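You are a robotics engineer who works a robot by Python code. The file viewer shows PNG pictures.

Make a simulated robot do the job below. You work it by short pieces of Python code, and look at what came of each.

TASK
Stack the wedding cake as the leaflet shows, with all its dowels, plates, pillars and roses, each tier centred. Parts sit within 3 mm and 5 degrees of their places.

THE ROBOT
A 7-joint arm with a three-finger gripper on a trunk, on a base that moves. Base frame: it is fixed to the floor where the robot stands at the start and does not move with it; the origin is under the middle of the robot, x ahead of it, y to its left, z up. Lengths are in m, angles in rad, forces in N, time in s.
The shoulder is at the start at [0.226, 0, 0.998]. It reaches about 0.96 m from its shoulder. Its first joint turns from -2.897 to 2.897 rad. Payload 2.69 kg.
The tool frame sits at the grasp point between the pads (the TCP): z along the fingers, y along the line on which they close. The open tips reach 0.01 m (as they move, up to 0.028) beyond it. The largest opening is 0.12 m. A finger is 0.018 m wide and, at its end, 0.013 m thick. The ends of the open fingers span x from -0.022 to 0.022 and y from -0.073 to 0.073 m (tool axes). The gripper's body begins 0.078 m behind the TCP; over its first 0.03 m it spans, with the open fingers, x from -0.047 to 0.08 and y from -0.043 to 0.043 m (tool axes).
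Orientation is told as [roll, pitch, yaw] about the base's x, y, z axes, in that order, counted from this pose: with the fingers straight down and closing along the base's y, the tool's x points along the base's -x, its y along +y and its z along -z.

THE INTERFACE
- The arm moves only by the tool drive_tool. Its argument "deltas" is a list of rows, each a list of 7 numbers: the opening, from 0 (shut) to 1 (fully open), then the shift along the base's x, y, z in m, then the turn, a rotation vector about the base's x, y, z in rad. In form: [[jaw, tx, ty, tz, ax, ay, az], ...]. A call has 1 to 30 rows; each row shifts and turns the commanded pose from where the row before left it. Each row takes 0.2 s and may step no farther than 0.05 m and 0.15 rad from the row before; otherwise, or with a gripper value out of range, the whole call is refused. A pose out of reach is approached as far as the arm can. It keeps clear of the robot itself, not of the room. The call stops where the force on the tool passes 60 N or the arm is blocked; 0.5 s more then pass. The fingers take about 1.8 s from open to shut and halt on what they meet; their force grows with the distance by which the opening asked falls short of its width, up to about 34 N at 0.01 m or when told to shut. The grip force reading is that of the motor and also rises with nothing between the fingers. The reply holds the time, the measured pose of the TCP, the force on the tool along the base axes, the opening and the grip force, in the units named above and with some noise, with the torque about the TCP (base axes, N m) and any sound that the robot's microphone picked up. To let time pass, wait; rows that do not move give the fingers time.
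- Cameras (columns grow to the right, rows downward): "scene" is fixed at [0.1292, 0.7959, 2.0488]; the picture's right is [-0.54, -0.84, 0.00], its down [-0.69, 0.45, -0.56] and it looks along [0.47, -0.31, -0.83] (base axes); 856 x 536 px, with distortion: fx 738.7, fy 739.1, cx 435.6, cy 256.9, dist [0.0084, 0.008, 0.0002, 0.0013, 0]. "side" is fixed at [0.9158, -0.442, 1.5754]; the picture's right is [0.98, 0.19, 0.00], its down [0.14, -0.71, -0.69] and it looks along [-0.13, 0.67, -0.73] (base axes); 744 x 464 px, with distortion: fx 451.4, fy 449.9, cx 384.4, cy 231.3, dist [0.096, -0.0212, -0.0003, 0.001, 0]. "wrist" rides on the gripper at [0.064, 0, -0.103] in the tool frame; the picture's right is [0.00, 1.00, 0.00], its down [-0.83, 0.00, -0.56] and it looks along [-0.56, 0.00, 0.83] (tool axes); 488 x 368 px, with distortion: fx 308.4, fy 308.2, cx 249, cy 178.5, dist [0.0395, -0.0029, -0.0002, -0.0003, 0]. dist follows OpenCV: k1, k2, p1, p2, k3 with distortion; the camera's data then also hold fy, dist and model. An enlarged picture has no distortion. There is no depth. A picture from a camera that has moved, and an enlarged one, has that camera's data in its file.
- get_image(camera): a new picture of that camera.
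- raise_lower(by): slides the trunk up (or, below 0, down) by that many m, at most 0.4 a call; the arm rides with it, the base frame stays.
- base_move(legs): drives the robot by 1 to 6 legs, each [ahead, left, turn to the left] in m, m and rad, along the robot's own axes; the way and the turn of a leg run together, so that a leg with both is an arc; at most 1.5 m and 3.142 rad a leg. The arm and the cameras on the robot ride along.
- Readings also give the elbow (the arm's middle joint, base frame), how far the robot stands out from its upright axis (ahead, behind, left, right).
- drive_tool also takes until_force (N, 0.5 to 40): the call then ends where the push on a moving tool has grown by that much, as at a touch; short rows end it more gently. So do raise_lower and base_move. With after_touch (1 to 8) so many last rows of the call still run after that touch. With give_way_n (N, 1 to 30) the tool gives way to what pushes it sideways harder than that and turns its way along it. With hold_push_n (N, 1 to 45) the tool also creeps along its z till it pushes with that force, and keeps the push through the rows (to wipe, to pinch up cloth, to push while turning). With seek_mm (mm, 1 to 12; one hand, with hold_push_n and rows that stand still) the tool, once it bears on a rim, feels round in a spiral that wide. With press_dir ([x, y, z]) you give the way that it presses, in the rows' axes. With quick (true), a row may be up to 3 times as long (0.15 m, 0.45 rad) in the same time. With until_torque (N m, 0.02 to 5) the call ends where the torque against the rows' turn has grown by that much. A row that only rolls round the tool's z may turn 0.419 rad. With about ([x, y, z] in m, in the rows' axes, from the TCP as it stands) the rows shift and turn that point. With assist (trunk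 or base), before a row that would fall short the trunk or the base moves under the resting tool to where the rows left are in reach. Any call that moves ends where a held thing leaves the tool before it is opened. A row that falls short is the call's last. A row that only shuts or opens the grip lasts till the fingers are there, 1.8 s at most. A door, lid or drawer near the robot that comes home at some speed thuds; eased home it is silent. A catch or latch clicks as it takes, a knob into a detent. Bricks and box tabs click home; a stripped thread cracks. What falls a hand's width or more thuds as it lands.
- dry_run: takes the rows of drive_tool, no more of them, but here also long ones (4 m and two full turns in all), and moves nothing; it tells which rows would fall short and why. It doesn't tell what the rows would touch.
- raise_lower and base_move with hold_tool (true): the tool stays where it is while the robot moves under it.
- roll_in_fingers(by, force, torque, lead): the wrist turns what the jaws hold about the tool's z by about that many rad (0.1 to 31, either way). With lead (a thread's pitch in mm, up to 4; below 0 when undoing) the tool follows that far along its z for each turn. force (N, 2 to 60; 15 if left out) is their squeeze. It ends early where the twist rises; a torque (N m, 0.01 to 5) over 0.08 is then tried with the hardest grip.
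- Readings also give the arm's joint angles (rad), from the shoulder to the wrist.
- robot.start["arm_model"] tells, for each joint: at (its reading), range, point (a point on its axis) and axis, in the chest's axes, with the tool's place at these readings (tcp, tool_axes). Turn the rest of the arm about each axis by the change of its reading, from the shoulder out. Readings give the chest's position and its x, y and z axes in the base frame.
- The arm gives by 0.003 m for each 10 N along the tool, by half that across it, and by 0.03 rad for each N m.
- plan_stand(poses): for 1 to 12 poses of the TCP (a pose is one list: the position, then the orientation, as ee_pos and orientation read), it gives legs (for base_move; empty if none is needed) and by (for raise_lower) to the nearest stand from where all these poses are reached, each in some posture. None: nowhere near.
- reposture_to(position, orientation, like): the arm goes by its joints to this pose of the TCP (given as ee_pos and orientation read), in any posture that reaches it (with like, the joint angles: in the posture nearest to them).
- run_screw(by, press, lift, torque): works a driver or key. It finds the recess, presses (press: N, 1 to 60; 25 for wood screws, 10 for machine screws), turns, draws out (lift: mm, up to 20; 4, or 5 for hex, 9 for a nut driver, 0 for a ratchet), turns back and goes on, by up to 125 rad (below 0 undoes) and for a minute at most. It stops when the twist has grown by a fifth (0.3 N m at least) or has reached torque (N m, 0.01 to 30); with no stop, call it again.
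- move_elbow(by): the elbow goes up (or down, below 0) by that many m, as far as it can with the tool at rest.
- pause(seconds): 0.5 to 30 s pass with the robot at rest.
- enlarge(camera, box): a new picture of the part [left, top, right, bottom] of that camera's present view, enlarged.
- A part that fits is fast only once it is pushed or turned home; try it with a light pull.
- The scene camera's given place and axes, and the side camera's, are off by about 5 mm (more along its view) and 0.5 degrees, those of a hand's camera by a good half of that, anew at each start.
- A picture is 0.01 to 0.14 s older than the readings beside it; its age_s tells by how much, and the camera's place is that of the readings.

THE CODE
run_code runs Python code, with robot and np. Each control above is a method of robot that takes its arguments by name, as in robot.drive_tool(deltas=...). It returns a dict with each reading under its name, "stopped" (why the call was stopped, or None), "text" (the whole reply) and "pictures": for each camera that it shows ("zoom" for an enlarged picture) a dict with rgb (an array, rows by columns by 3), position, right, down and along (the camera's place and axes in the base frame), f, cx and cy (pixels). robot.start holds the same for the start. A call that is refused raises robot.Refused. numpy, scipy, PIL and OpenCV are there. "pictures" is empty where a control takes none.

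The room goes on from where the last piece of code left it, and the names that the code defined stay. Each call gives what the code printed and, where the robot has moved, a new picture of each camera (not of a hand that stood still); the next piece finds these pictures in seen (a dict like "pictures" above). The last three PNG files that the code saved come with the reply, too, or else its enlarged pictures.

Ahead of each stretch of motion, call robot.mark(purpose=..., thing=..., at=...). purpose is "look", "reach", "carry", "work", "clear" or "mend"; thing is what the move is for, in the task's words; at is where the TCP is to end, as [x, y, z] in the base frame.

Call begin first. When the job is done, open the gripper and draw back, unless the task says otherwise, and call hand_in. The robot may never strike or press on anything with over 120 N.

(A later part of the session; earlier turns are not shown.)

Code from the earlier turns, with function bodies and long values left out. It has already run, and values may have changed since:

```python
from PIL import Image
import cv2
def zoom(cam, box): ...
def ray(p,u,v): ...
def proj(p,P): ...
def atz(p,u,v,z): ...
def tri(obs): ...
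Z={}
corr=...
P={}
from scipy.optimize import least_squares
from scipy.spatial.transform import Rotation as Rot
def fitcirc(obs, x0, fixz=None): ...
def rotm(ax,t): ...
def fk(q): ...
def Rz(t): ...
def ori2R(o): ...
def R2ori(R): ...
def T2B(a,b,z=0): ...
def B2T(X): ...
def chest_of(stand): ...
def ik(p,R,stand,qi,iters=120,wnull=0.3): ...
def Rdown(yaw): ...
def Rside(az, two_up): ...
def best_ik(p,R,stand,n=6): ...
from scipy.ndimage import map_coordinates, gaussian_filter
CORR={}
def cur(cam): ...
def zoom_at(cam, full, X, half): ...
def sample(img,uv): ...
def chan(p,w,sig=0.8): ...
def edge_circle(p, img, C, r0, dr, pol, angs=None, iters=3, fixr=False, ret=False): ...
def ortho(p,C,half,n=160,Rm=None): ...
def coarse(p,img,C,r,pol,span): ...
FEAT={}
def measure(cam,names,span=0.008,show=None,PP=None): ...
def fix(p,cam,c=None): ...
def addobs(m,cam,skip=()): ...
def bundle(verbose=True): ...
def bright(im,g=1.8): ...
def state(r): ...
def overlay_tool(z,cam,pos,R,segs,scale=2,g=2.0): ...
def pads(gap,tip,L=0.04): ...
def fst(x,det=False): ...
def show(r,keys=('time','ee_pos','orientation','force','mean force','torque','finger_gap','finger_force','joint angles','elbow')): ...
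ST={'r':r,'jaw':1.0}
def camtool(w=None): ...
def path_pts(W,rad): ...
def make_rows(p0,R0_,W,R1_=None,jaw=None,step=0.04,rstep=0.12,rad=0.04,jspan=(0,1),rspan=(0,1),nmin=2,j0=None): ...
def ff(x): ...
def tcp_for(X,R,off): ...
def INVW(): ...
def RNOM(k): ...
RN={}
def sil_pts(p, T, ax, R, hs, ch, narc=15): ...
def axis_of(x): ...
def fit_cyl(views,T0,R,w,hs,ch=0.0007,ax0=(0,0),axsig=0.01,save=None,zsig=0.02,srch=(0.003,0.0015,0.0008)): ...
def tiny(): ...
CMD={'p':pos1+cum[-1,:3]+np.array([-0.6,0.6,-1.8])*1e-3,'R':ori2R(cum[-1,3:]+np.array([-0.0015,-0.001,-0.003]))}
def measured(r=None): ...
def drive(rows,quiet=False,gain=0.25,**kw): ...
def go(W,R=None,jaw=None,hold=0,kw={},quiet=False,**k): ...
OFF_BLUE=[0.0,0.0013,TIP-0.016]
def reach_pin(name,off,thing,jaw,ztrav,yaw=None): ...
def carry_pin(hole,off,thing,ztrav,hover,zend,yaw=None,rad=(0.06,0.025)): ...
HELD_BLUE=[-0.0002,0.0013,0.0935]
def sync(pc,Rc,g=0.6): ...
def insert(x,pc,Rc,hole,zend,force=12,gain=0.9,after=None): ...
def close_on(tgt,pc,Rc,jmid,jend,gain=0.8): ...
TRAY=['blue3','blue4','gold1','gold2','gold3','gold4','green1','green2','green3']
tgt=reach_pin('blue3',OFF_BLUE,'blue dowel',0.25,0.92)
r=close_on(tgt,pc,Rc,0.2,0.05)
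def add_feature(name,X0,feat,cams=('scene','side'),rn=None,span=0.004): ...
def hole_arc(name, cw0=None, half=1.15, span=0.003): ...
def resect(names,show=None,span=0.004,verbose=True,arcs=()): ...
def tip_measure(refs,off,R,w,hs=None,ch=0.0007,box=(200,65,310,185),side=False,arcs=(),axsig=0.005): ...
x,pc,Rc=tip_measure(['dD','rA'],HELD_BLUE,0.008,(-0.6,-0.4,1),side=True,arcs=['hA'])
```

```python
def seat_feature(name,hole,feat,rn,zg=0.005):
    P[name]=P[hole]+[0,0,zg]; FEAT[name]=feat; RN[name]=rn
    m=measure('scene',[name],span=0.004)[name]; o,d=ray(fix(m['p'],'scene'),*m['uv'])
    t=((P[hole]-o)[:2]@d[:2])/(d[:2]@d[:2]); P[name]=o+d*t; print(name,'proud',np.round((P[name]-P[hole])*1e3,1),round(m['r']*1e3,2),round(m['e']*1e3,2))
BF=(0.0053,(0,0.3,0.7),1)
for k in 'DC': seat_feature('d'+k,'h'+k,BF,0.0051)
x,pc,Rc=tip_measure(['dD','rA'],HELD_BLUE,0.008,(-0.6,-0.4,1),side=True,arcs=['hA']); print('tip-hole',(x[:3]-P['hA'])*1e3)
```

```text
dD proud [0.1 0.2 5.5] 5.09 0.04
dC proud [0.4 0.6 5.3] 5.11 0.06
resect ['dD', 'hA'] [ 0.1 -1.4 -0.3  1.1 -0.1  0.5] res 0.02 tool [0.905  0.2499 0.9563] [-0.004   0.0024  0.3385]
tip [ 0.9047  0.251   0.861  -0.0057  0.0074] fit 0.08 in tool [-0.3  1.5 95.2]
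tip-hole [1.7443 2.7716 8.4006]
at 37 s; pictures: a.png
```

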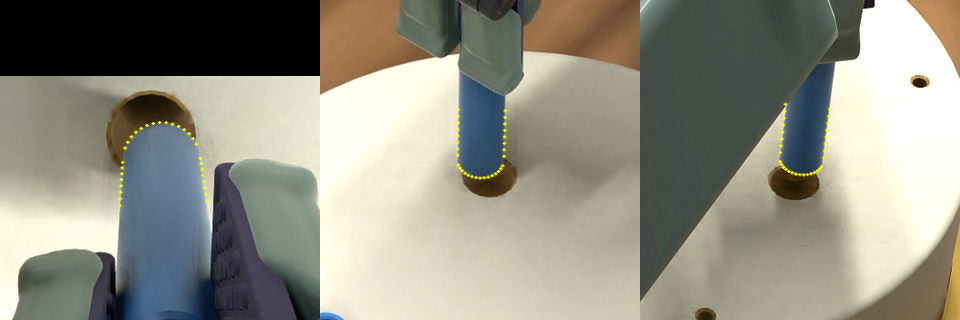

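```python
def insert(x,pc,Rc,hole,zend,force=12,gain=0.9):
    sync(pc,Rc,1.0)
    d=(np.array(hole)-x[:3]); h=-d[2]; d=d*gain; dz=zend-pc[2]; j=ST['jaw']
    rows=[[j,float(d[0]*0.75),float(d[1]*0.75),-float(min(0.3*h,0.004)),0,0,0],[j,float(d[0]*0.25),float(d[1]*0.25),-float(min(0.45*h,0.0048)),0,0,0]]
    rest=dz-rows[0][3]-rows[1][3]; n=int(np.ceil(-rest/0.005))
    rows+=[[j,0,0,float(rest/n),0,0,0]]*n
    return drive(rows,until_force=force)
def release(thing,jaw):
    robot.mark(purpose='clear',thing=thing,at=list(map(float,CMD['p'])))
    return drive([[jaw,0,0,0,0,0,0]])
FF=0.008
def go(W,R=None,jaw=None,hold=0,kw={},quiet=False,**k):
    rows=make_rows(CMD['p'],CMD['R'],W,R,jaw,**k); rows+=[[rows[-1][0],0,0,0,0,0,0]]*hold
    tot=np.array(rows)[:,1:4].sum(0); ex=np.array([-FF*tot[1],FF*tot[0],0])
    rows=[[w[0],w[1]-FF*w[2],w[2]+FF*w[1],*w[3:]] for w in rows]; CMD['p']=CMD['p']-ex
    return drive(rows,quiet=quiet,**kw)
r=insert(x,pc,Rc,P['hA'],0.8828); assert not r['stopped']
r=release('blue dowel',0.24)
cw,pc,Rc=resect(['dD','rA','rD']); sync(pc,Rc)
tgt=reach_pin('blue4',OFF_BLUE,'blue dowel',0.25,0.92)
cw,pc,Rc=resect(TRAY); print('off',(tgt-pc)*1e3); tiny()
```

```text
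stopped: None | time=40.7 ee_pos=[0.904, 0.2461, 0.8838] force=[4.2, 8.8, 3.3] torque=[0.26, -0.1, -0.04] finger_gap=0.0143 finger_force=20.5 joint angles=[0.367, 1.81, -1.529, 1.836, -1.333, 1.538, -2.016]
   err [ 0.4 -1.7  1.1] [15.6 -7.   0.6]
stopped: None | time=42.4 ee_pos=[0.9041, 0.2463, 0.8834] force=[-0.3, 0.3, 0.2] mean force=[0.21, -0.02, -0.05] torque=[0.03, 0.0, 0.0] finger_gap=0.0284 finger_force=0.0 joint angles=[0.363, 1.81, -1.529, 1.834, -1.333, 1.538, -2.014]
   err [ 0.4 -1.   0.4] [11.1 -4.4  0.2]
resect ['dD', 'rA'] [ 0.2 -0.5 -0.1  0.2  0.   0.3] res 0.01 tool [0.9031 0.2459 0.8833] [ 0.0081 -0.0086  0.3397]
stopped: None | time=45.1 ee_pos=[0.9432, -0.0775, 0.8574] force=[0.7, -0.1, -0.3] torque=[0.0, -0.02, 0.01] finger_gap=0.0295 finger_force=0.0 joint angles=[1.11, 1.677, -1.482, 1.958, -1.438, 1.618, -2.632]
   err [ 1.7 -0.4 -2.3] [-4.8  4.8  0.7]
resect ['gold4'] [ 0.8 -0.9  0.2  0.6  0.5 -0.1] res 0.01 tool [ 0.9416 -0.0763  0.856 ] [-0.0026  0.0071  0.3427]
off [-0.4155 -0.5111  3.3966]
at 45 s; pictures: scene, wrist, side, t.png
```

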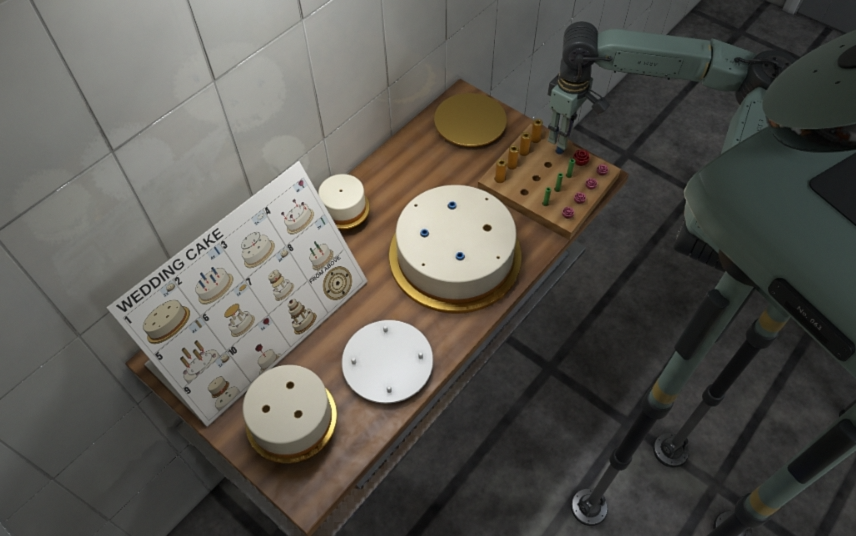

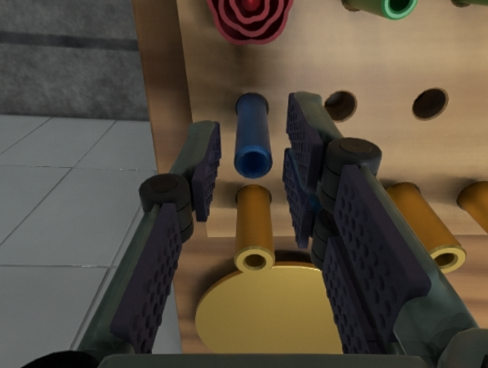

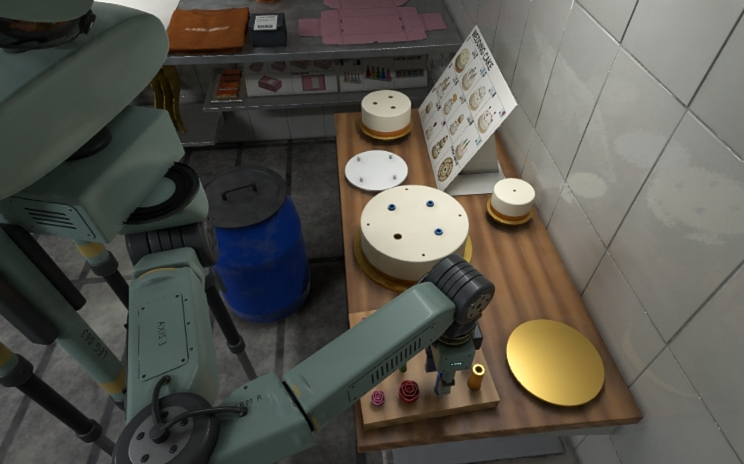

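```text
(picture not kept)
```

```python
for c in('scene','side'):
    m=measure(c,['rA','rB','rC','rD','hB'],span=0.003)
    print(c,{k:np.round((o['C']-P[k])[:2]*1e3,2).tolist() for k,o in m.items()})
seat_feature('dA','hA',BF,0.0051); tiny()
```

```text
scene {'rA': [0.02, -0.02], 'rB': [0.1, -0.08], 'rC': [0.07, -0.07], 'rD': [0.06, -0.06], 'hB': [0.07, 0.01]}
side {'rA': [-0.17, -0.18], 'rB': [-0.11, 0.05], 'rC': [-0.12, -0.03], 'rD': [0.04, -0.31], 'hB': [-0.11, -0.1]}
dA proud [-0.2 -0.3  5.6] 5.11 0.05
at 45 s; pictures: t.png
```

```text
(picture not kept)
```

```python
tgt2=tgt.copy(); tgt2[2]-=0.001
r=close_on(tgt2,pc,Rc,0.2,0.05); assert 0.014<r['finger_gap']<0.0155
TRAY.remove('blue4')
carry_pin(P['hB'],HELD_BLUE,'blue dowel',0.985,0.010,0.8825,rad=(0.07,0.02))
x,pc,Rc=tip_measure(['dA','dC','dD','rA','rB','rD'],HELD_BLUE,0.008,(-0.6,-0.4,1),arcs=['hB']); print('tip-hole',(x[:3]-P['hB'])*1e3)
```

```text
stopped: None | time=46.0 ee_pos=[0.942, -0.0768, 0.8593] force=[0.2, 0.2, 0.9] torque=[0.01, 0.0, -0.03] finger_gap=0.0148 finger_force=29.9 joint angles=[1.112, 1.679, -1.478, 1.96, -1.435, 1.62, -2.632]
   err [ 0.8 -0.1 -0.4] [-0.8  0.7 -2.2]
stopped: None | time=49.0 ee_pos=[0.8166, 0.2168, 0.9566] force=[-0.1, -0.7, 0.0] torque=[0.04, 0.01, 0.01] finger_gap=0.0148 finger_force=30.5 joint angles=[0.469, 1.897, -1.314, 2.056, -1.159, 1.639, -1.847]
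   err [-1.1 -1.2  0.7] [-4.8  3.7 -0.9]
resect ['dA', 'dC', 'rA', 'hB'] [-1.3 -0.6  0.6  1.8 -0.1  0.1] res 0.21 tool [0.8165 0.2169 0.9562] [-0.0032  0.007   0.3403]
tip [0.8175 0.2185 0.863  0.0032 0.0035] fit 0.07 in tool [-2.1  1.5 93.2]
tip-hole [ 0.1134 -1.4893 10.3417]
at 49 s; pictures: scene, wrist, side, a.png
```

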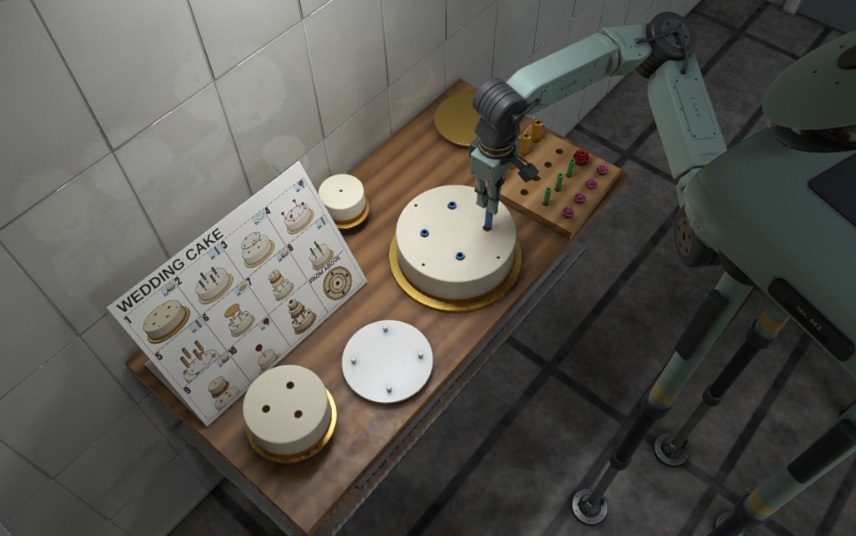

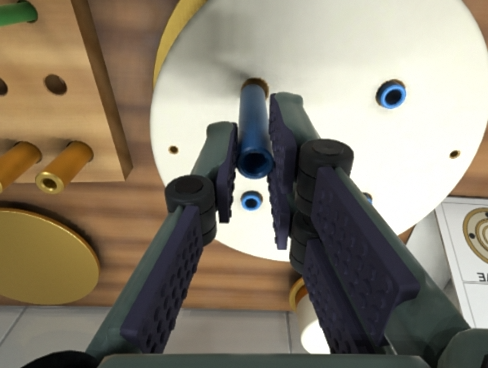

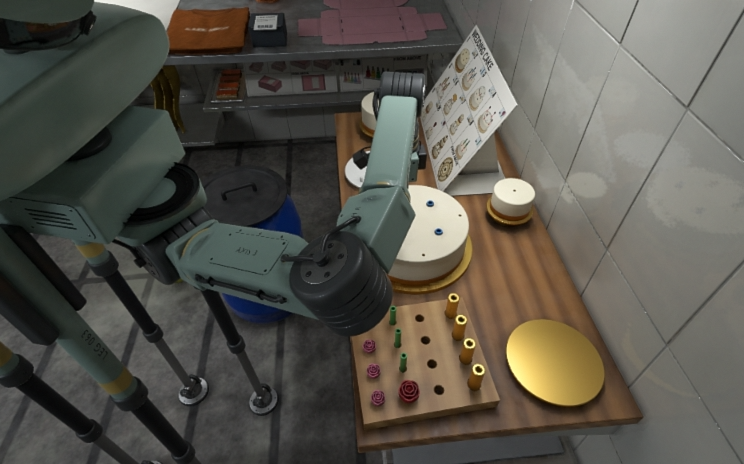

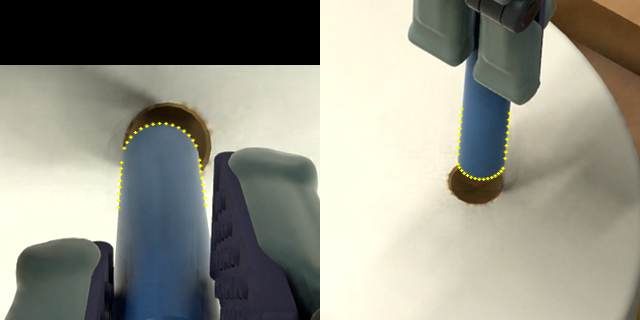

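```python
r=insert(x,pc,Rc,P['hB'],0.8825,gain=0.8); assert not r['stopped']
r=release('blue dowel',0.24)
cw,pc,Rc=resect(['dA','dC','rA','rD']); sync(pc,Rc)
# white plate in the calibrated cameras
def refit(name_obs):
    X,res=tri([(fix(Z[n],'scene' if n[0]=='s' else 'side'),u,v) for n,u,v in name_obs]); return X,res
for k in ('pegA','pegB','pegC','pegD','pink1','pink2','pink3','pink4','red','trayc1','trayc2','trayc3','trayc4','tablec1'):
    P[k],res=refit(corr[k]); print(k,P[k],np.round(res,4))
def fitcirc2(obs,x0,**k): return fitcirc([(fix(Z[n],'scene' if n[0]=='s' else 'side'),pts) for n,pts in obs],x0,**k)
print('gold',fitcirc2([('s_gold',[(205,262),(420,110),(638,270),(420,420),(270,155),(570,157),(290,388)]),('d_gold',[(157,180),(305,43),(552,262),(395,396),(450,92),(200,290)])],[1.15,0.03,0.78,0.085]))
print('white',fitcirc2([('s_white',[(171,265),(436,29),(684,255),(425,493),(250,95),(610,92)]),('d_white',[(151,212),(340,91),(525,210),(335,329)])],[0.7,0.53,0.78,0.085]))
print('mid board',fitcirc2([('s_mid',[(638,265),(395,497),(204,340),(612,168)]),('d_mid',[(207,260),(527,255),(370,346)])],[0.7,0.73,0.79,0.08]))
print('top board',fitcirc2([('s_top',[(565,282),(405,406),(520,369)]),('d_top',[(226,243),(498,280),(380,350)])],[1.06,0.43,0.79,0.055]))
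Image.fromarray(cv2.resize(bright(Z['d_white']['rgb'],1.25),None,fx=2,fy=2,interpolation=cv2.INTER_CUBIC)).save('a.png')
```

```text
stopped: None | time=52.6 ee_pos=[0.8164, 0.2165, 0.8829] force=[3.4, -0.4, -0.1] torque=[-0.01, -0.11, -0.02] finger_gap=0.0148 finger_force=30.1 joint angles=[0.463, 1.817, -1.456, 2.135, -1.304, 1.538, -1.806]
   err [-0.4 -0.9  0.7] [ 1.9 -6.6 -0.6]
stopped: None | time=53.1 ee_pos=[0.8154, 0.2172, 0.8843] force=[0.5, 0.2, -0.7] mean force=[0.98, -0.36, 0.43] torque=[0.0, 0.01, 0.01] finger_gap=0.0288 finger_force=0.0 joint angles=[0.463, 1.817, -1.456, 2.138, -1.306, 1.538, -1.805]
   err [-1.  -0.   0.6] [ 2.3 -7.8  0.9]
resect ['dA', 'dC', 'rA', 'rD'] [ 0.   0.  -1.5  1.9 -1.1  2.1] res 0.29 tool [0.8144 0.218  0.8833] [-0.0038 -0.0016  0.34  ]
pegA [0.765  0.4957 0.7937] [0. 0.]
pegB [0.6788 0.4693 0.7939] [0.0001 0.0001]
pegC [0.6524 0.5559 0.794 ] [0.0001 0.0001]
pegD [0.7388 0.5819 0.7939] [0. 0.]
pink1 [0.7853 0.0262 0.8067] [0.0005 0.0005]
pink2 [ 0.8027 -0.0202  0.8065] [0.0004 0.0004]
pink3 [ 0.82   -0.067   0.8067] [0.0005 0.0005]
pink4 [ 0.8375 -0.1135  0.8057] [0.0003 0.0003]
red [ 0.8889 -0.0948  0.8149] [0.0003 0.0003]
trayc1 [0.7457 0.0485 0.7894] [0.0001 0.0001]
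trayc2 [ 0.8225 -0.1569  0.7884] [0.0002 0.0002]
trayc3 [0.9695 0.1319 0.7874] [0.0008 0.0008]
trayc4 [ 1.045  -0.0743  0.7883] [0.0003 0.0003]
tablec1 [ 1.2906 -0.0399  0.759 ] [0.0005 0.0005]
gold (array([1.1459, 0.0294, 0.779 , 0.0859]), np.float64(0.0009330868762029709))
white (array([0.7087, 0.5263, 0.7801, 0.0865]), np.float64(0.0006243276587026558))
mid board (array([0.6989, 0.733 , 0.7961, 0.0813]), np.float64(0.0005540036122938796))
top board (array([1.0656, 0.4188, 0.7944, 0.0555]), np.float64(0.0008547141262392269))
at 53 s; pictures: scene, wrist, side, a.png
```

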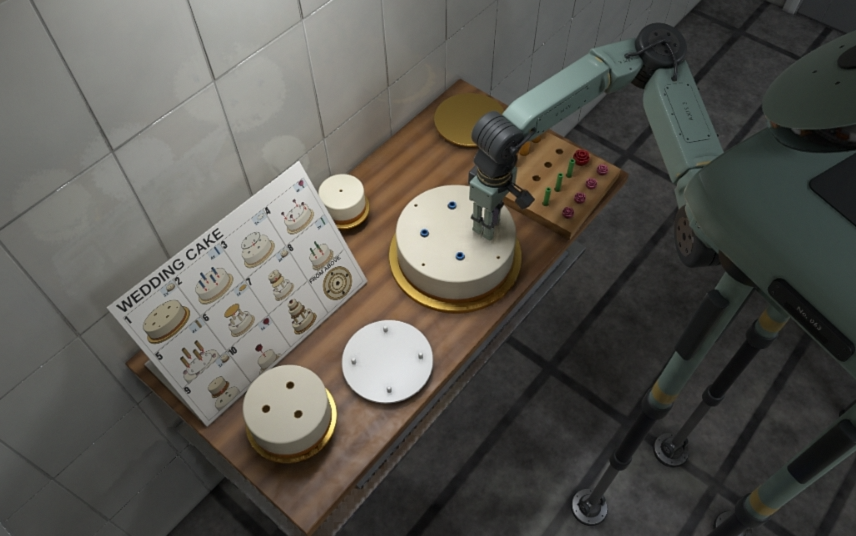

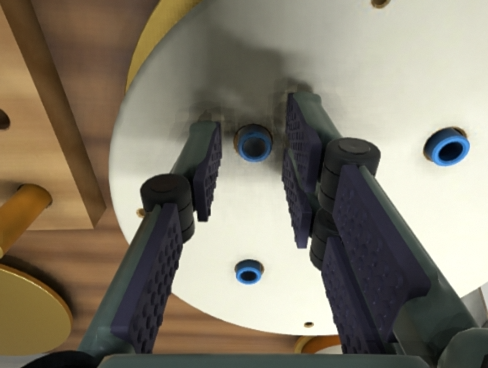

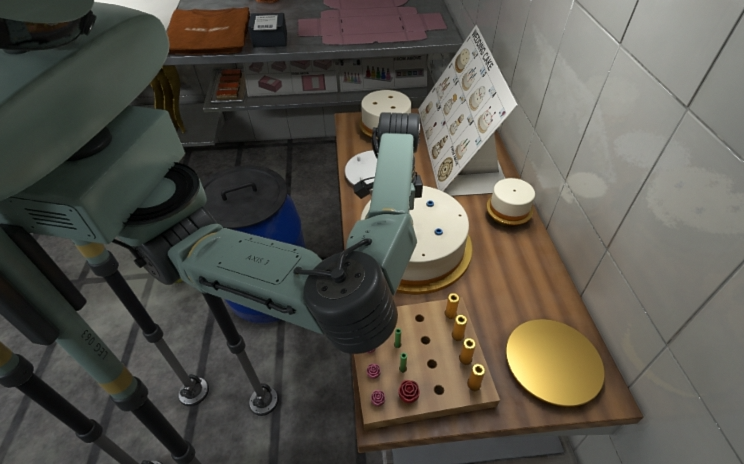

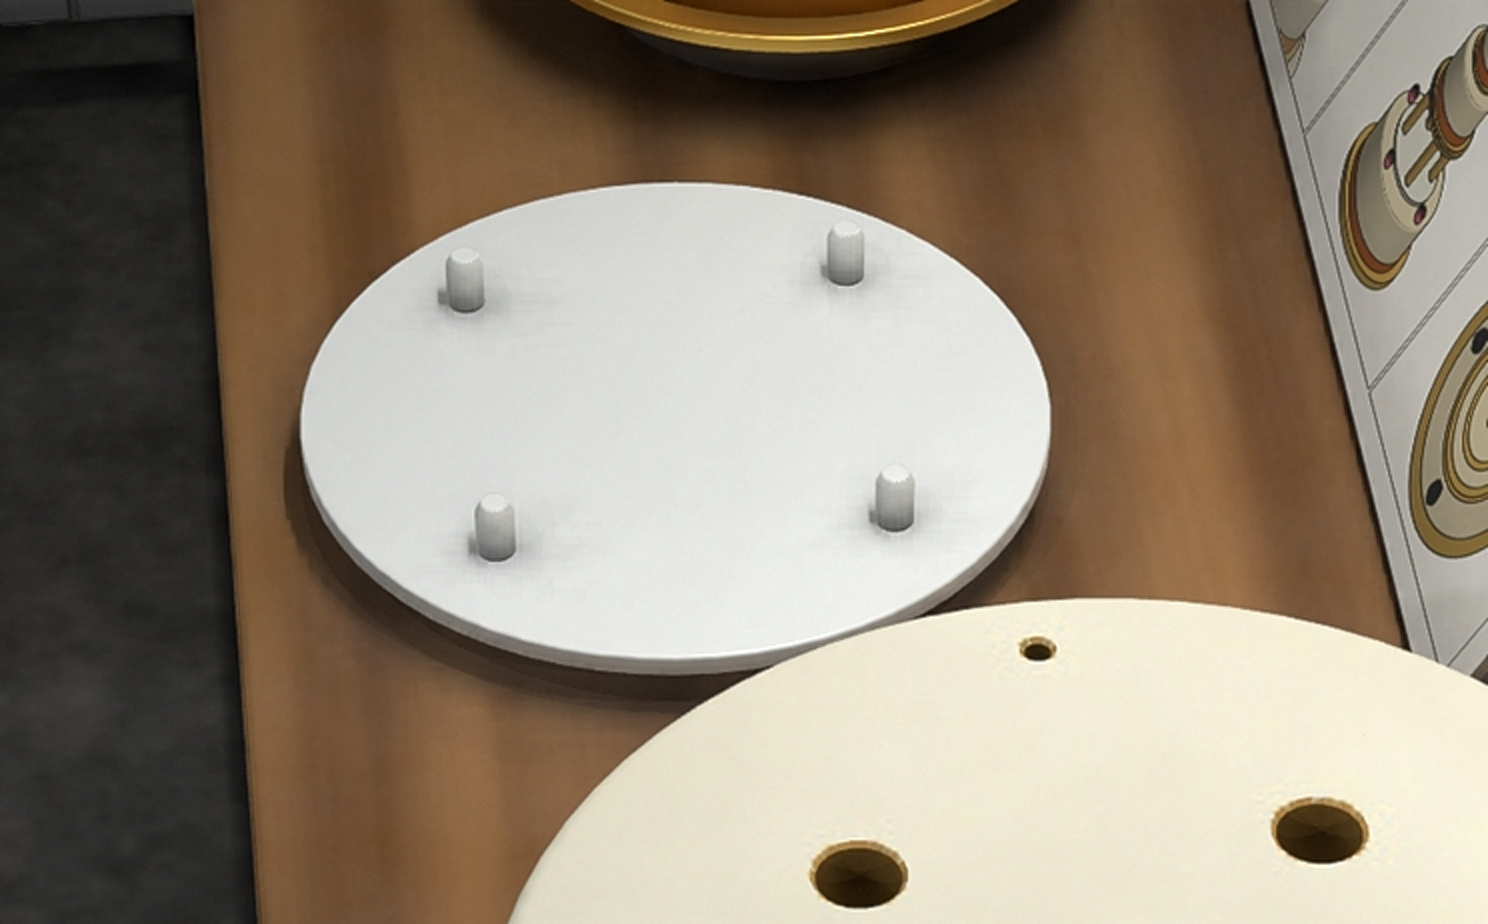

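```python
Rg=Rdown(0.340)
mid=(P['pegB']+P['pegC'])/2
tgt=tcp_for([mid[0],mid[1],0.780],Rg,[-0.0065,0.0009,0.0185+0.0012]); print(tgt)
print('pegs in tool',Rg.T@(P['pegB']-tgt),Rg.T@(P['pegC']-tgt))
p=CMD['p']
robot.mark(purpose='reach',thing='white plate',at=list(map(float,tgt)))
r=go([[p[0],p[1],0.925],[tgt[0],tgt[1],0.915],tgt+[0,0,0.003]],Rg,jaw=0.94,rad=[0.03,0.06],jspan=(0.08,0.65),rspan=(0.1,0.7))
pm,Rm=measured()
zw=zoom('wrist',[0,40,488,368]); zs=zoom_at('scene',fix(cur('scene'),'scene'),mid,0.07)
def overlay_pts(z,cam,X,scale=2,g=1.2,c=None,im=None):
    if im is None: im=cv2.resize(bright(z['rgb'],g),None,fx=scale,fy=scale,interpolation=cv2.INTER_CUBIC)
    for u in (proj(fix(z,cam,c),X)+0.5)*scale-0.5: cv2.circle(im,tuple(np.round(u*16).astype(int)),32,(255,0,0),-1,cv2.LINE_AA,4)
    return im
PG=np.array([P['peg'+k] for k in 'ABCD'])
Image.fromarray(overlay_pts(zw,'wrist',PG,im=overlay_tool(zw,'wrist',pm+Rm@[0,0.0009,0],Rm,pads(r['finger_gap'],0.0135,0.047),g=1.1))).save('a.png')
Image.fromarray(bright(zs['rgb'],1.2)).save('b.png')
```

```text
[0.6598 0.5096 0.7997]
pegs in tool [-0.0045 -0.0443  0.0058] [-0.0085  0.0461  0.0057]
stopped: None | time=56.2 ee_pos=[0.6589, 0.5064, 0.8013] force=[0.4, -0.5, 0.4] torque=[0.05, 0.0, 0.03] finger_gap=0.1124 finger_force=0.0 joint angles=[-0.476, 1.749, -1.73, 1.614, -1.396, 1.405, -1.424]
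   err [-1.  -3.3 -1.5] [ 0.9  3.5 -1.8]
at 56 s; pictures: scene, wrist, side, a.png, b.png
```

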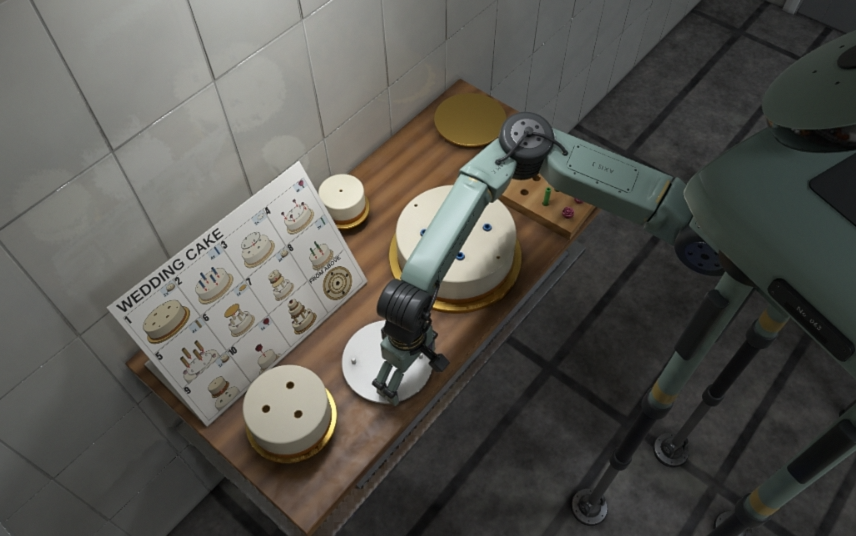

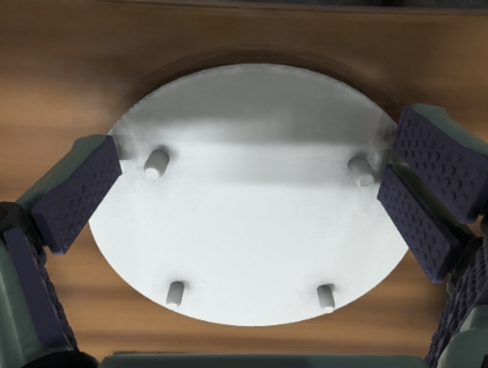

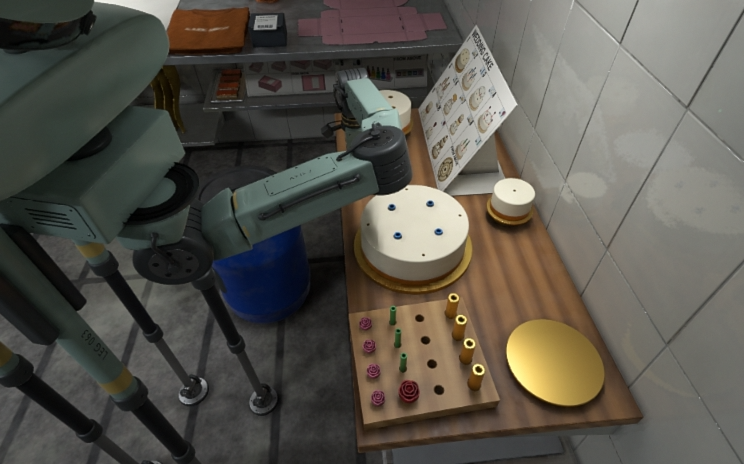

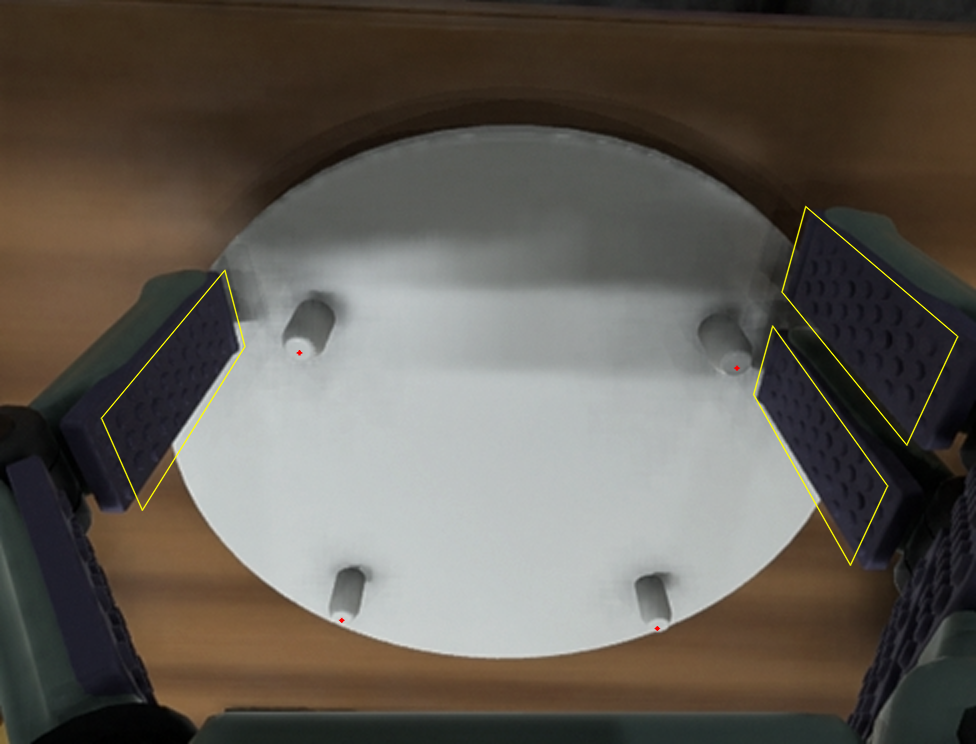

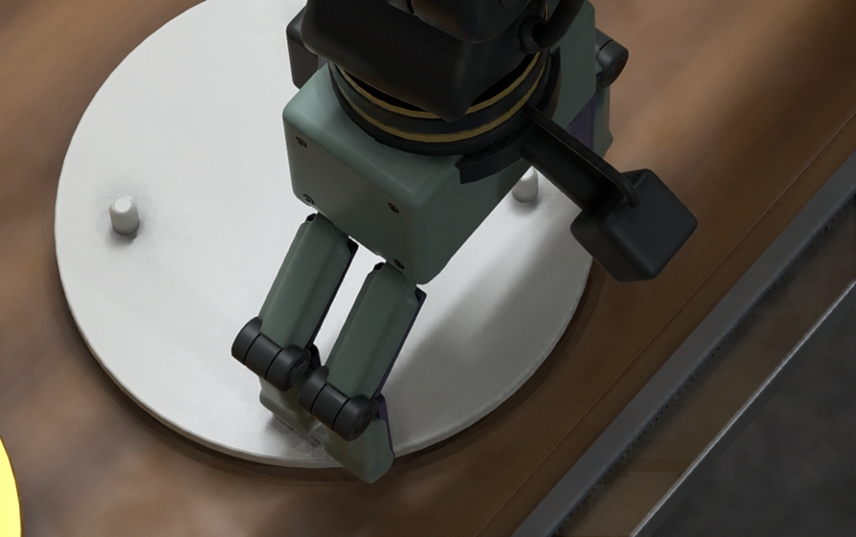

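```python
def disc_pts(p,C,n,R,th,angs,ch=0.0005):
    e1=np.cross([0,1,0],n); e1/=np.linalg.norm(e1); e2=np.cross(n,e1)
    D=np.cos(angs)[:,None]*e1+np.sin(angs)[:,None]*e2; top=C+D*R; v=p['position']-top
    facing=(v*D).sum(1)>0; above=(v@n)>0
    h=np.where(facing==above,-th+ch,-ch); X=top+n*h[:,None]
    w=np.cross(np.cross(n,D),X-p['position']); w/=np.linalg.norm(w,axis=1)[:,None]; w*=np.sign((w*D).sum(1))[:,None]
    return X,w
def edge_search(p,img,X,N,sr,pol,ns=41):
    ts=np.linspace(-sr,sr,ns); uv=proj(p,(X[:,None]+N[:,None]*ts[None,:,None]).reshape(-1,3)); V=sample(img,uv).reshape(len(X),-1)
    ok=((uv[:,0]>1)&(uv[:,0]<img.shape[1]-2)&(uv[:,1]>1)&(uv[:,1]<img.shape[0]-2)).reshape(len(X),-1).all(1)
    G=np.gradient(V,axis=1); G=gaussian_filter(G*pol if pol else np.abs(G),(0,1)); k=G[:,1:-1].argmax(1)+1; ii=np.arange(len(X))
    g0,g1,g2=G[ii,k-1],G[ii,k],G[ii,k+1]; off=np.clip(0.5*(g0-g2)/(g0-2*g1+g2-1e-9),-1,1); t=ts[k]+off*(ts[1]-ts[0])
    e=proj(p,X+N*t[:,None]); n2=proj(p,X+N*0.001)-proj(p,X); sc=np.linalg.norm(n2,axis=1)
    con=np.abs(V[ii,np.maximum(k-6,0)]-V[ii,np.minimum(k+6,ns-1)])
    return e,n2/sc[:,None]**2,ok,con
def fit_disc(views,C0,R,th,w,pol=-1,tilt0=(0,0),sig=(0.01,0.01,0.01,0.03,0.03),mincon=8,srch=(0.004,0.002,0.001),save=None,freeR=False,masks=None,nang=120,ch=0.0005):
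    angs=np.linspace(0,2*np.pi,nang,endpoint=False); x=np.r_[C0,tilt0,R]; x00=x.copy(); imgs=[chan(p,w,0.7) for p in views]
    sg=np.r_[sig,0.002 if freeR else 1e-6]
    for sr in srch:
        E=[]
        for j,(p,img) in enumerate(zip(views,imgs)):
            X,N=disc_pts(p,x[:3],axis_of(x[3:5]),x[5],th,angs,ch); e,n,ok,con=edge_search(p,img,X,N,sr,pol); wt=ok&(con>mincon)
            if masks is not None and masks[j] is not None: wt&=masks[j](X)
            E.append((e,n,wt))
        def f(x):
            out=[]
            for p,(e,n,wt) in zip(views,E):
                X,_=disc_pts(p,x[:3],axis_of(x[3:5]),x[5],th,angs,ch); out+=list((((proj(p,X)-e)*n).sum(1)/0.15)[wt])
            return np.r_[out,(x-x00)/sg]
        s=least_squares(f,x,x_scale=[.001]*3+[.01]*2+[.001],loss='cauchy',f_scale=1.5); x=s.x
    if save:
        tiles=[]
        for p,(e,n,wt) in zip(views,E):
            X,_=disc_pts(p,x[:3],axis_of(x[3:5]),x[5],th,angs,ch); im=bright(p['rgb'],1.1).copy(); U=proj(p,X); res=np.abs(((U-e)*n).sum(1))
            for u,g,rr in zip(U,wt,res): cv2.circle(im,tuple(np.round(np.clip(u,-999,1999)*16).astype(int)),20,(0,255,0) if g and rr<0.4 else (255,0,0),-1,cv2.LINE_AA,4)
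            tiles.append(np.pad(im,((0,max(0,540-im.shape[0])),(0,0),(0,0)))[:540])
        Image.fromarray(np.hstack(tiles)).save(save)
    sd=np.sqrt(np.diag(np.linalg.inv(s.jac.T@s.jac)))
    return x,float(np.median(np.abs(s.fun[:-6]))*0.15),sd
WW=(0,0,1)
xw,e,sd=fit_disc([fix(Z['s_white'],'scene'),fix(Z['d_white'],'side')],[0.7087,0.5263,0.780],0.0865,0.006,WW,freeR=True,sig=(.01,.01,.01,1e-4,1e-4),save='a.png'); print(xw,e,sd*1e3)
xv,e,sd=fit_disc([fix(zw,'wrist')],xw[:3],xw[5],0.006,WW,sig=(.01,.01,.01,0.002,0.002),save='b.png'); print(xv,e,sd*1e3)
pc,Rc=camtool(); pc=pc+(xw[:3]-xv[:3]); print('tool',pc,R2ori(Rc),'off',(tgt-pc)*1e3)
```

```text
[0.7084 0.5267 0.7827 0.     0.016  0.0855] 0.20393474256482583 [0.033  0.0515 0.0464 0.1    0.5782 0.0322]
[0.7066 0.5251 0.7815 0.0022 0.0016 0.0855] 0.040389356644974686 [0.0428 0.0599 0.0692 0.9656 0.8484 0.001 ]
tool [0.6606 0.5078 0.8023] [0.002  0.003  0.3403] off [-0.8138  1.8496 -2.6089]
at 56 s; pictures: a.png, b.png
```

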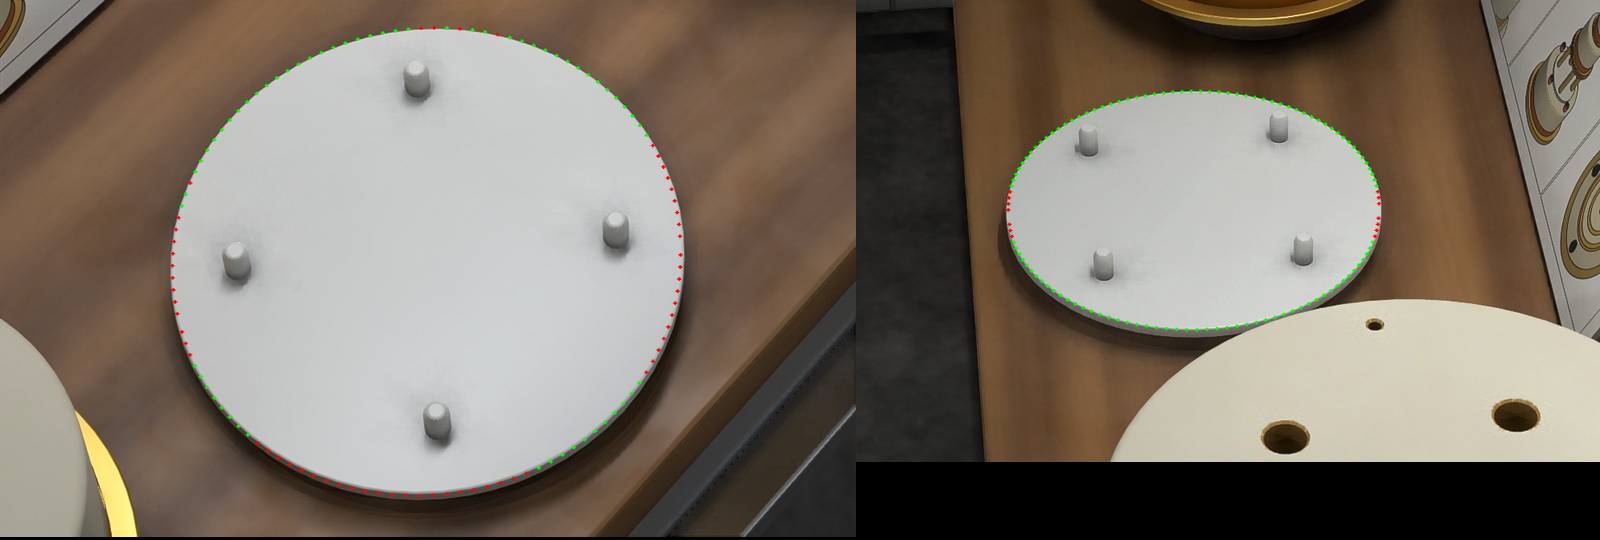

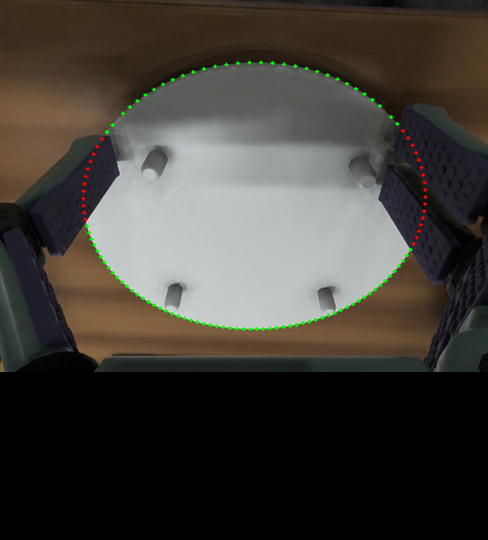

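```python
xw,e,sd=fit_disc([fix(Z['s_white'],'scene'),fix(Z['d_white'],'side')],[0.7087,0.5263,0.780],0.0865,0.0005,WW,freeR=True,sig=(.01,.01,.01,0.003,0.003),ch=0.0002); print(xw,e,sd*1e3)
for th in (0.0005,0.006):
    xv,e,sd=fit_disc([fix(zw,'wrist')],xw[:3],xw[5]+0.0003,th,WW,sig=(.01,.01,.01,0.002,0.002),ch=0.0002); print(xv,e,sd*1e3)
    pc,Rc=camtool(); pc=pc+(xw[:3]-xv[:3]); print('tool',pc,R2ori(Rc),'off',(tgt-pc)*1e3)
print(PG.mean(0))
tiles=[]
for k in 'BC':
    z=zoom_at('wrist',fix(cur('wrist'),'wrist'),P['peg'+k]-[0,0,0.005],0.012); Z['wpeg'+k]=z
    tiles.append(overlay_pts(z,'wrist',[P['peg'+k]],scale=1,g=1.5))
Image.fromarray(np.hstack([t[:360,:480] for t in tiles])).save('a.png')
```

```text
[ 0.7085  0.5263  0.7803  0.0029 -0.0023  0.0865] 0.052482868735772514 [0.019  0.0205 0.0248 0.4348 0.3794 0.0146]
[ 0.7075  0.5254  0.7793 -0.0047 -0.0004  0.0868] 0.08735626966631968 [0.0639 0.0896 0.0826 1.0735 1.117  0.001 ]
tool [0.6597 0.507  0.8022] [0.002  0.003  0.3403] off [ 0.0807  2.6122 -2.4662]
[0.7083 0.5257 0.7794 0.0029 0.0021 0.0868] 0.04325042582200062 [0.0449 0.0646 0.0726 0.9963 0.8913 0.001 ]
tool [0.6589 0.5067 0.8021] [0.002  0.003  0.3403] off [ 0.861   2.9008 -2.3908]
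[0.7088 0.5257 0.7939]
at 56 s; pictures: a.png
```

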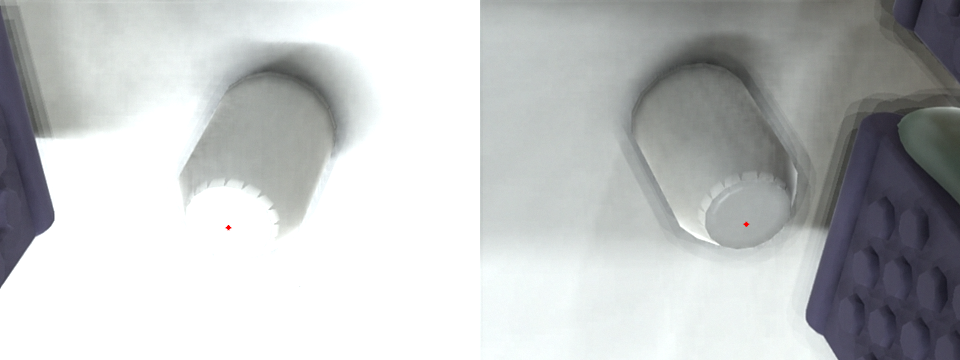

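```python
sync(pc,Rc,0.8)
d=np.array([0.0006,0.0025,-0.0019])
r=drive([[0.90,*d,0,-0.002,0],[0.76,0,0,0,0,0,0]],hold=None) if False else drive([[0.90,*map(float,d),0,-0.002,0],[0.76,0,0,0,0,0,0]])
def plate_in_hand(C0,th=0.006,save='b.png',R=0.0868,w=WW,tsig=0.03,**k):
    zw=zoom('wrist',[0,40,488,368]); v=fix(zw,'wrist')
    xv,e,sd=fit_disc([v],C0,R,th,w,sig=(.01,.01,.01,tsig,tsig),ch=0.0002,save=save,**k); pc,Rc=camtool()
    print('plate',xv,round(e,3),'sd',np.round(sd*1e3,1),'in tool',np.round(Rc.T@(xv[:3]-pc)*1e3,1),'tilt in tool',np.round(Rc.T@axis_of(xv[3:5]),4))
    return xv,pc,Rc
xv,pc,Rc=plate_in_hand(xw[:3]); PLT=Rc.T@(xv[:3]-pc)
z=zoom('wrist',[330,110,440,220]); z2=zoom('wrist',[95,110,205,220]); Image.fromarray(np.hstack([bright(z2['rgb'],1.2)[:360],bright(z['rgb'],1.2)[:360]])).save('a.png')
```

```text
stopped: None | time=57.0 ee_pos=[0.6604, 0.5099, 0.7997] force=[-0.2, -0.6, 0.9] torque=[-0.07, 0.02, 0.0] finger_gap=0.0998 finger_force=24.1 joint angles=[-0.482, 1.745, -1.73, 1.602, -1.396, 1.405, -1.431]
   err [-0.1  0.4  0. ] [ 0.5  0.8 -3.3]
plate [0.7074 0.5265 0.7797 0.0021 0.0043 0.0868] 0.049 sd [0.  0.1 0.1 1.2 0.9 0. ] in tool [-51.3  -0.8  21.1] tilt in tool [-0.0021  0.0044 -1.    ]
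at 57 s; pictures: scene, wrist, side, b.png, a.png
```

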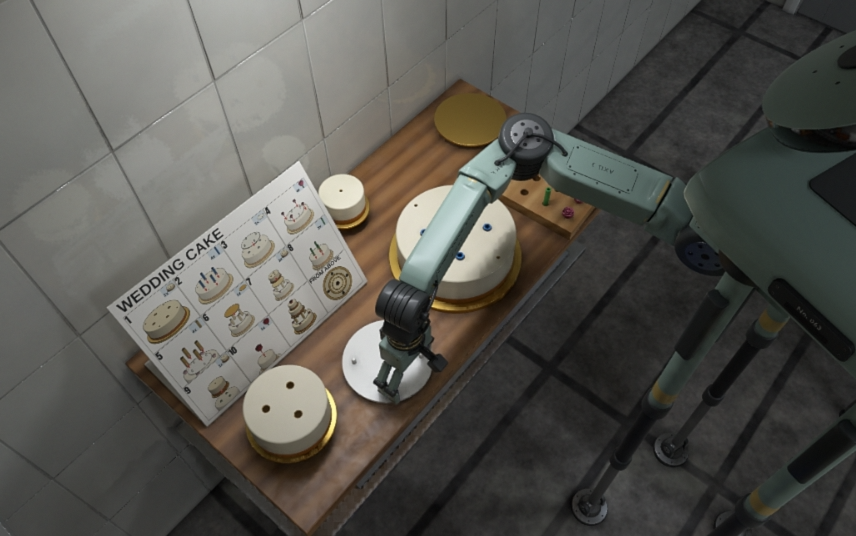

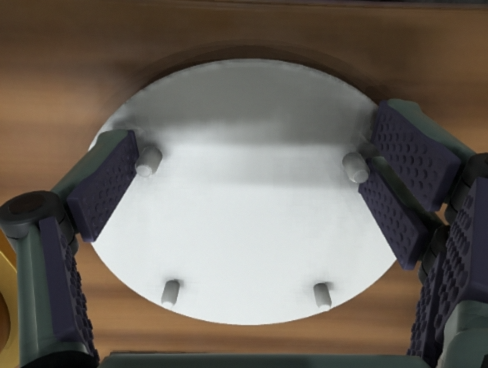

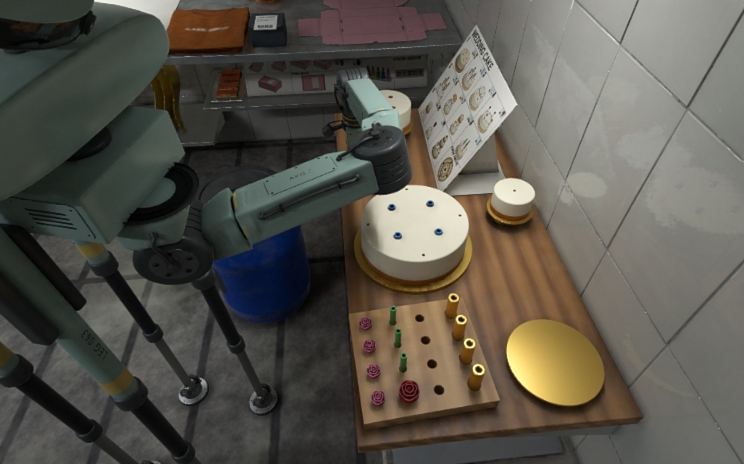

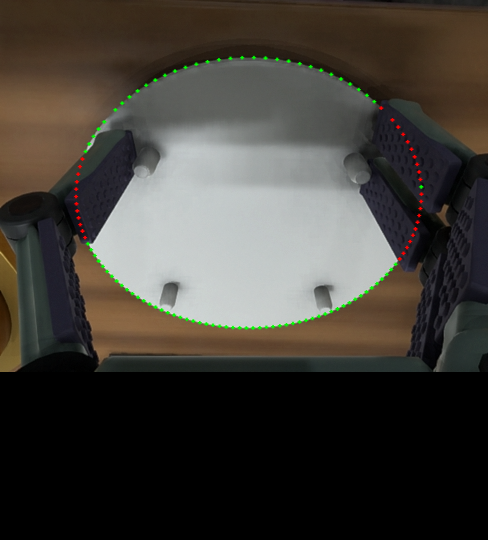

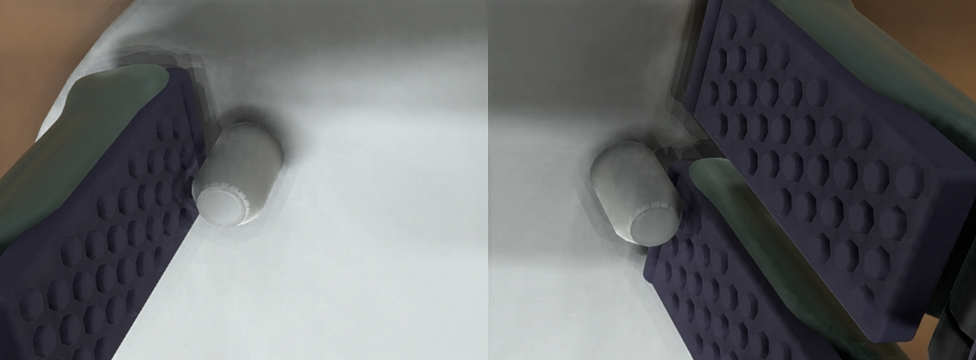

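```python
CC=np.mean([P['h'+k] for k in 'ABCD'],0); print(CC)
Rp=Rdown(0.340+np.radians(18.3-16.95))
end=tcp_for([CC[0],CC[1],0.8645],Rp,PLT)
robot.mark(purpose='carry',thing='white plate',at=list(map(float,end)))
p=CMD['p']
r=go([p+[0,0,0.03]],step=0.012)
pc,Rc=camtool(); xv,pc,Rc=plate_in_hand(pc+Rc@PLT)
```

```text
[0.846  0.277  0.8526]
stopped: None | time=58.8 ee_pos=[0.6614, 0.5097, 0.8312] force=[0.8, -0.8, -2.1] torque=[-0.03, 0.08, 0.01] finger_gap=0.0998 finger_force=20.5 joint angles=[-0.478, 1.785, -1.691, 1.593, -1.356, 1.452, -1.44]
   err [1.5 0.2 0.9] [-5.  -2.6 -2.2]
plate [ 0.7086  0.5263  0.8122  0.0421 -0.0168  0.0868] 0.069 sd [0.1 0.1 0.2 1.7 2.8 0. ] in tool [-50.4  -0.5  18.8] tilt in tool [-0.0338 -0.0343 -0.9988]
at 59 s; pictures: scene, wrist, side, b.png
```

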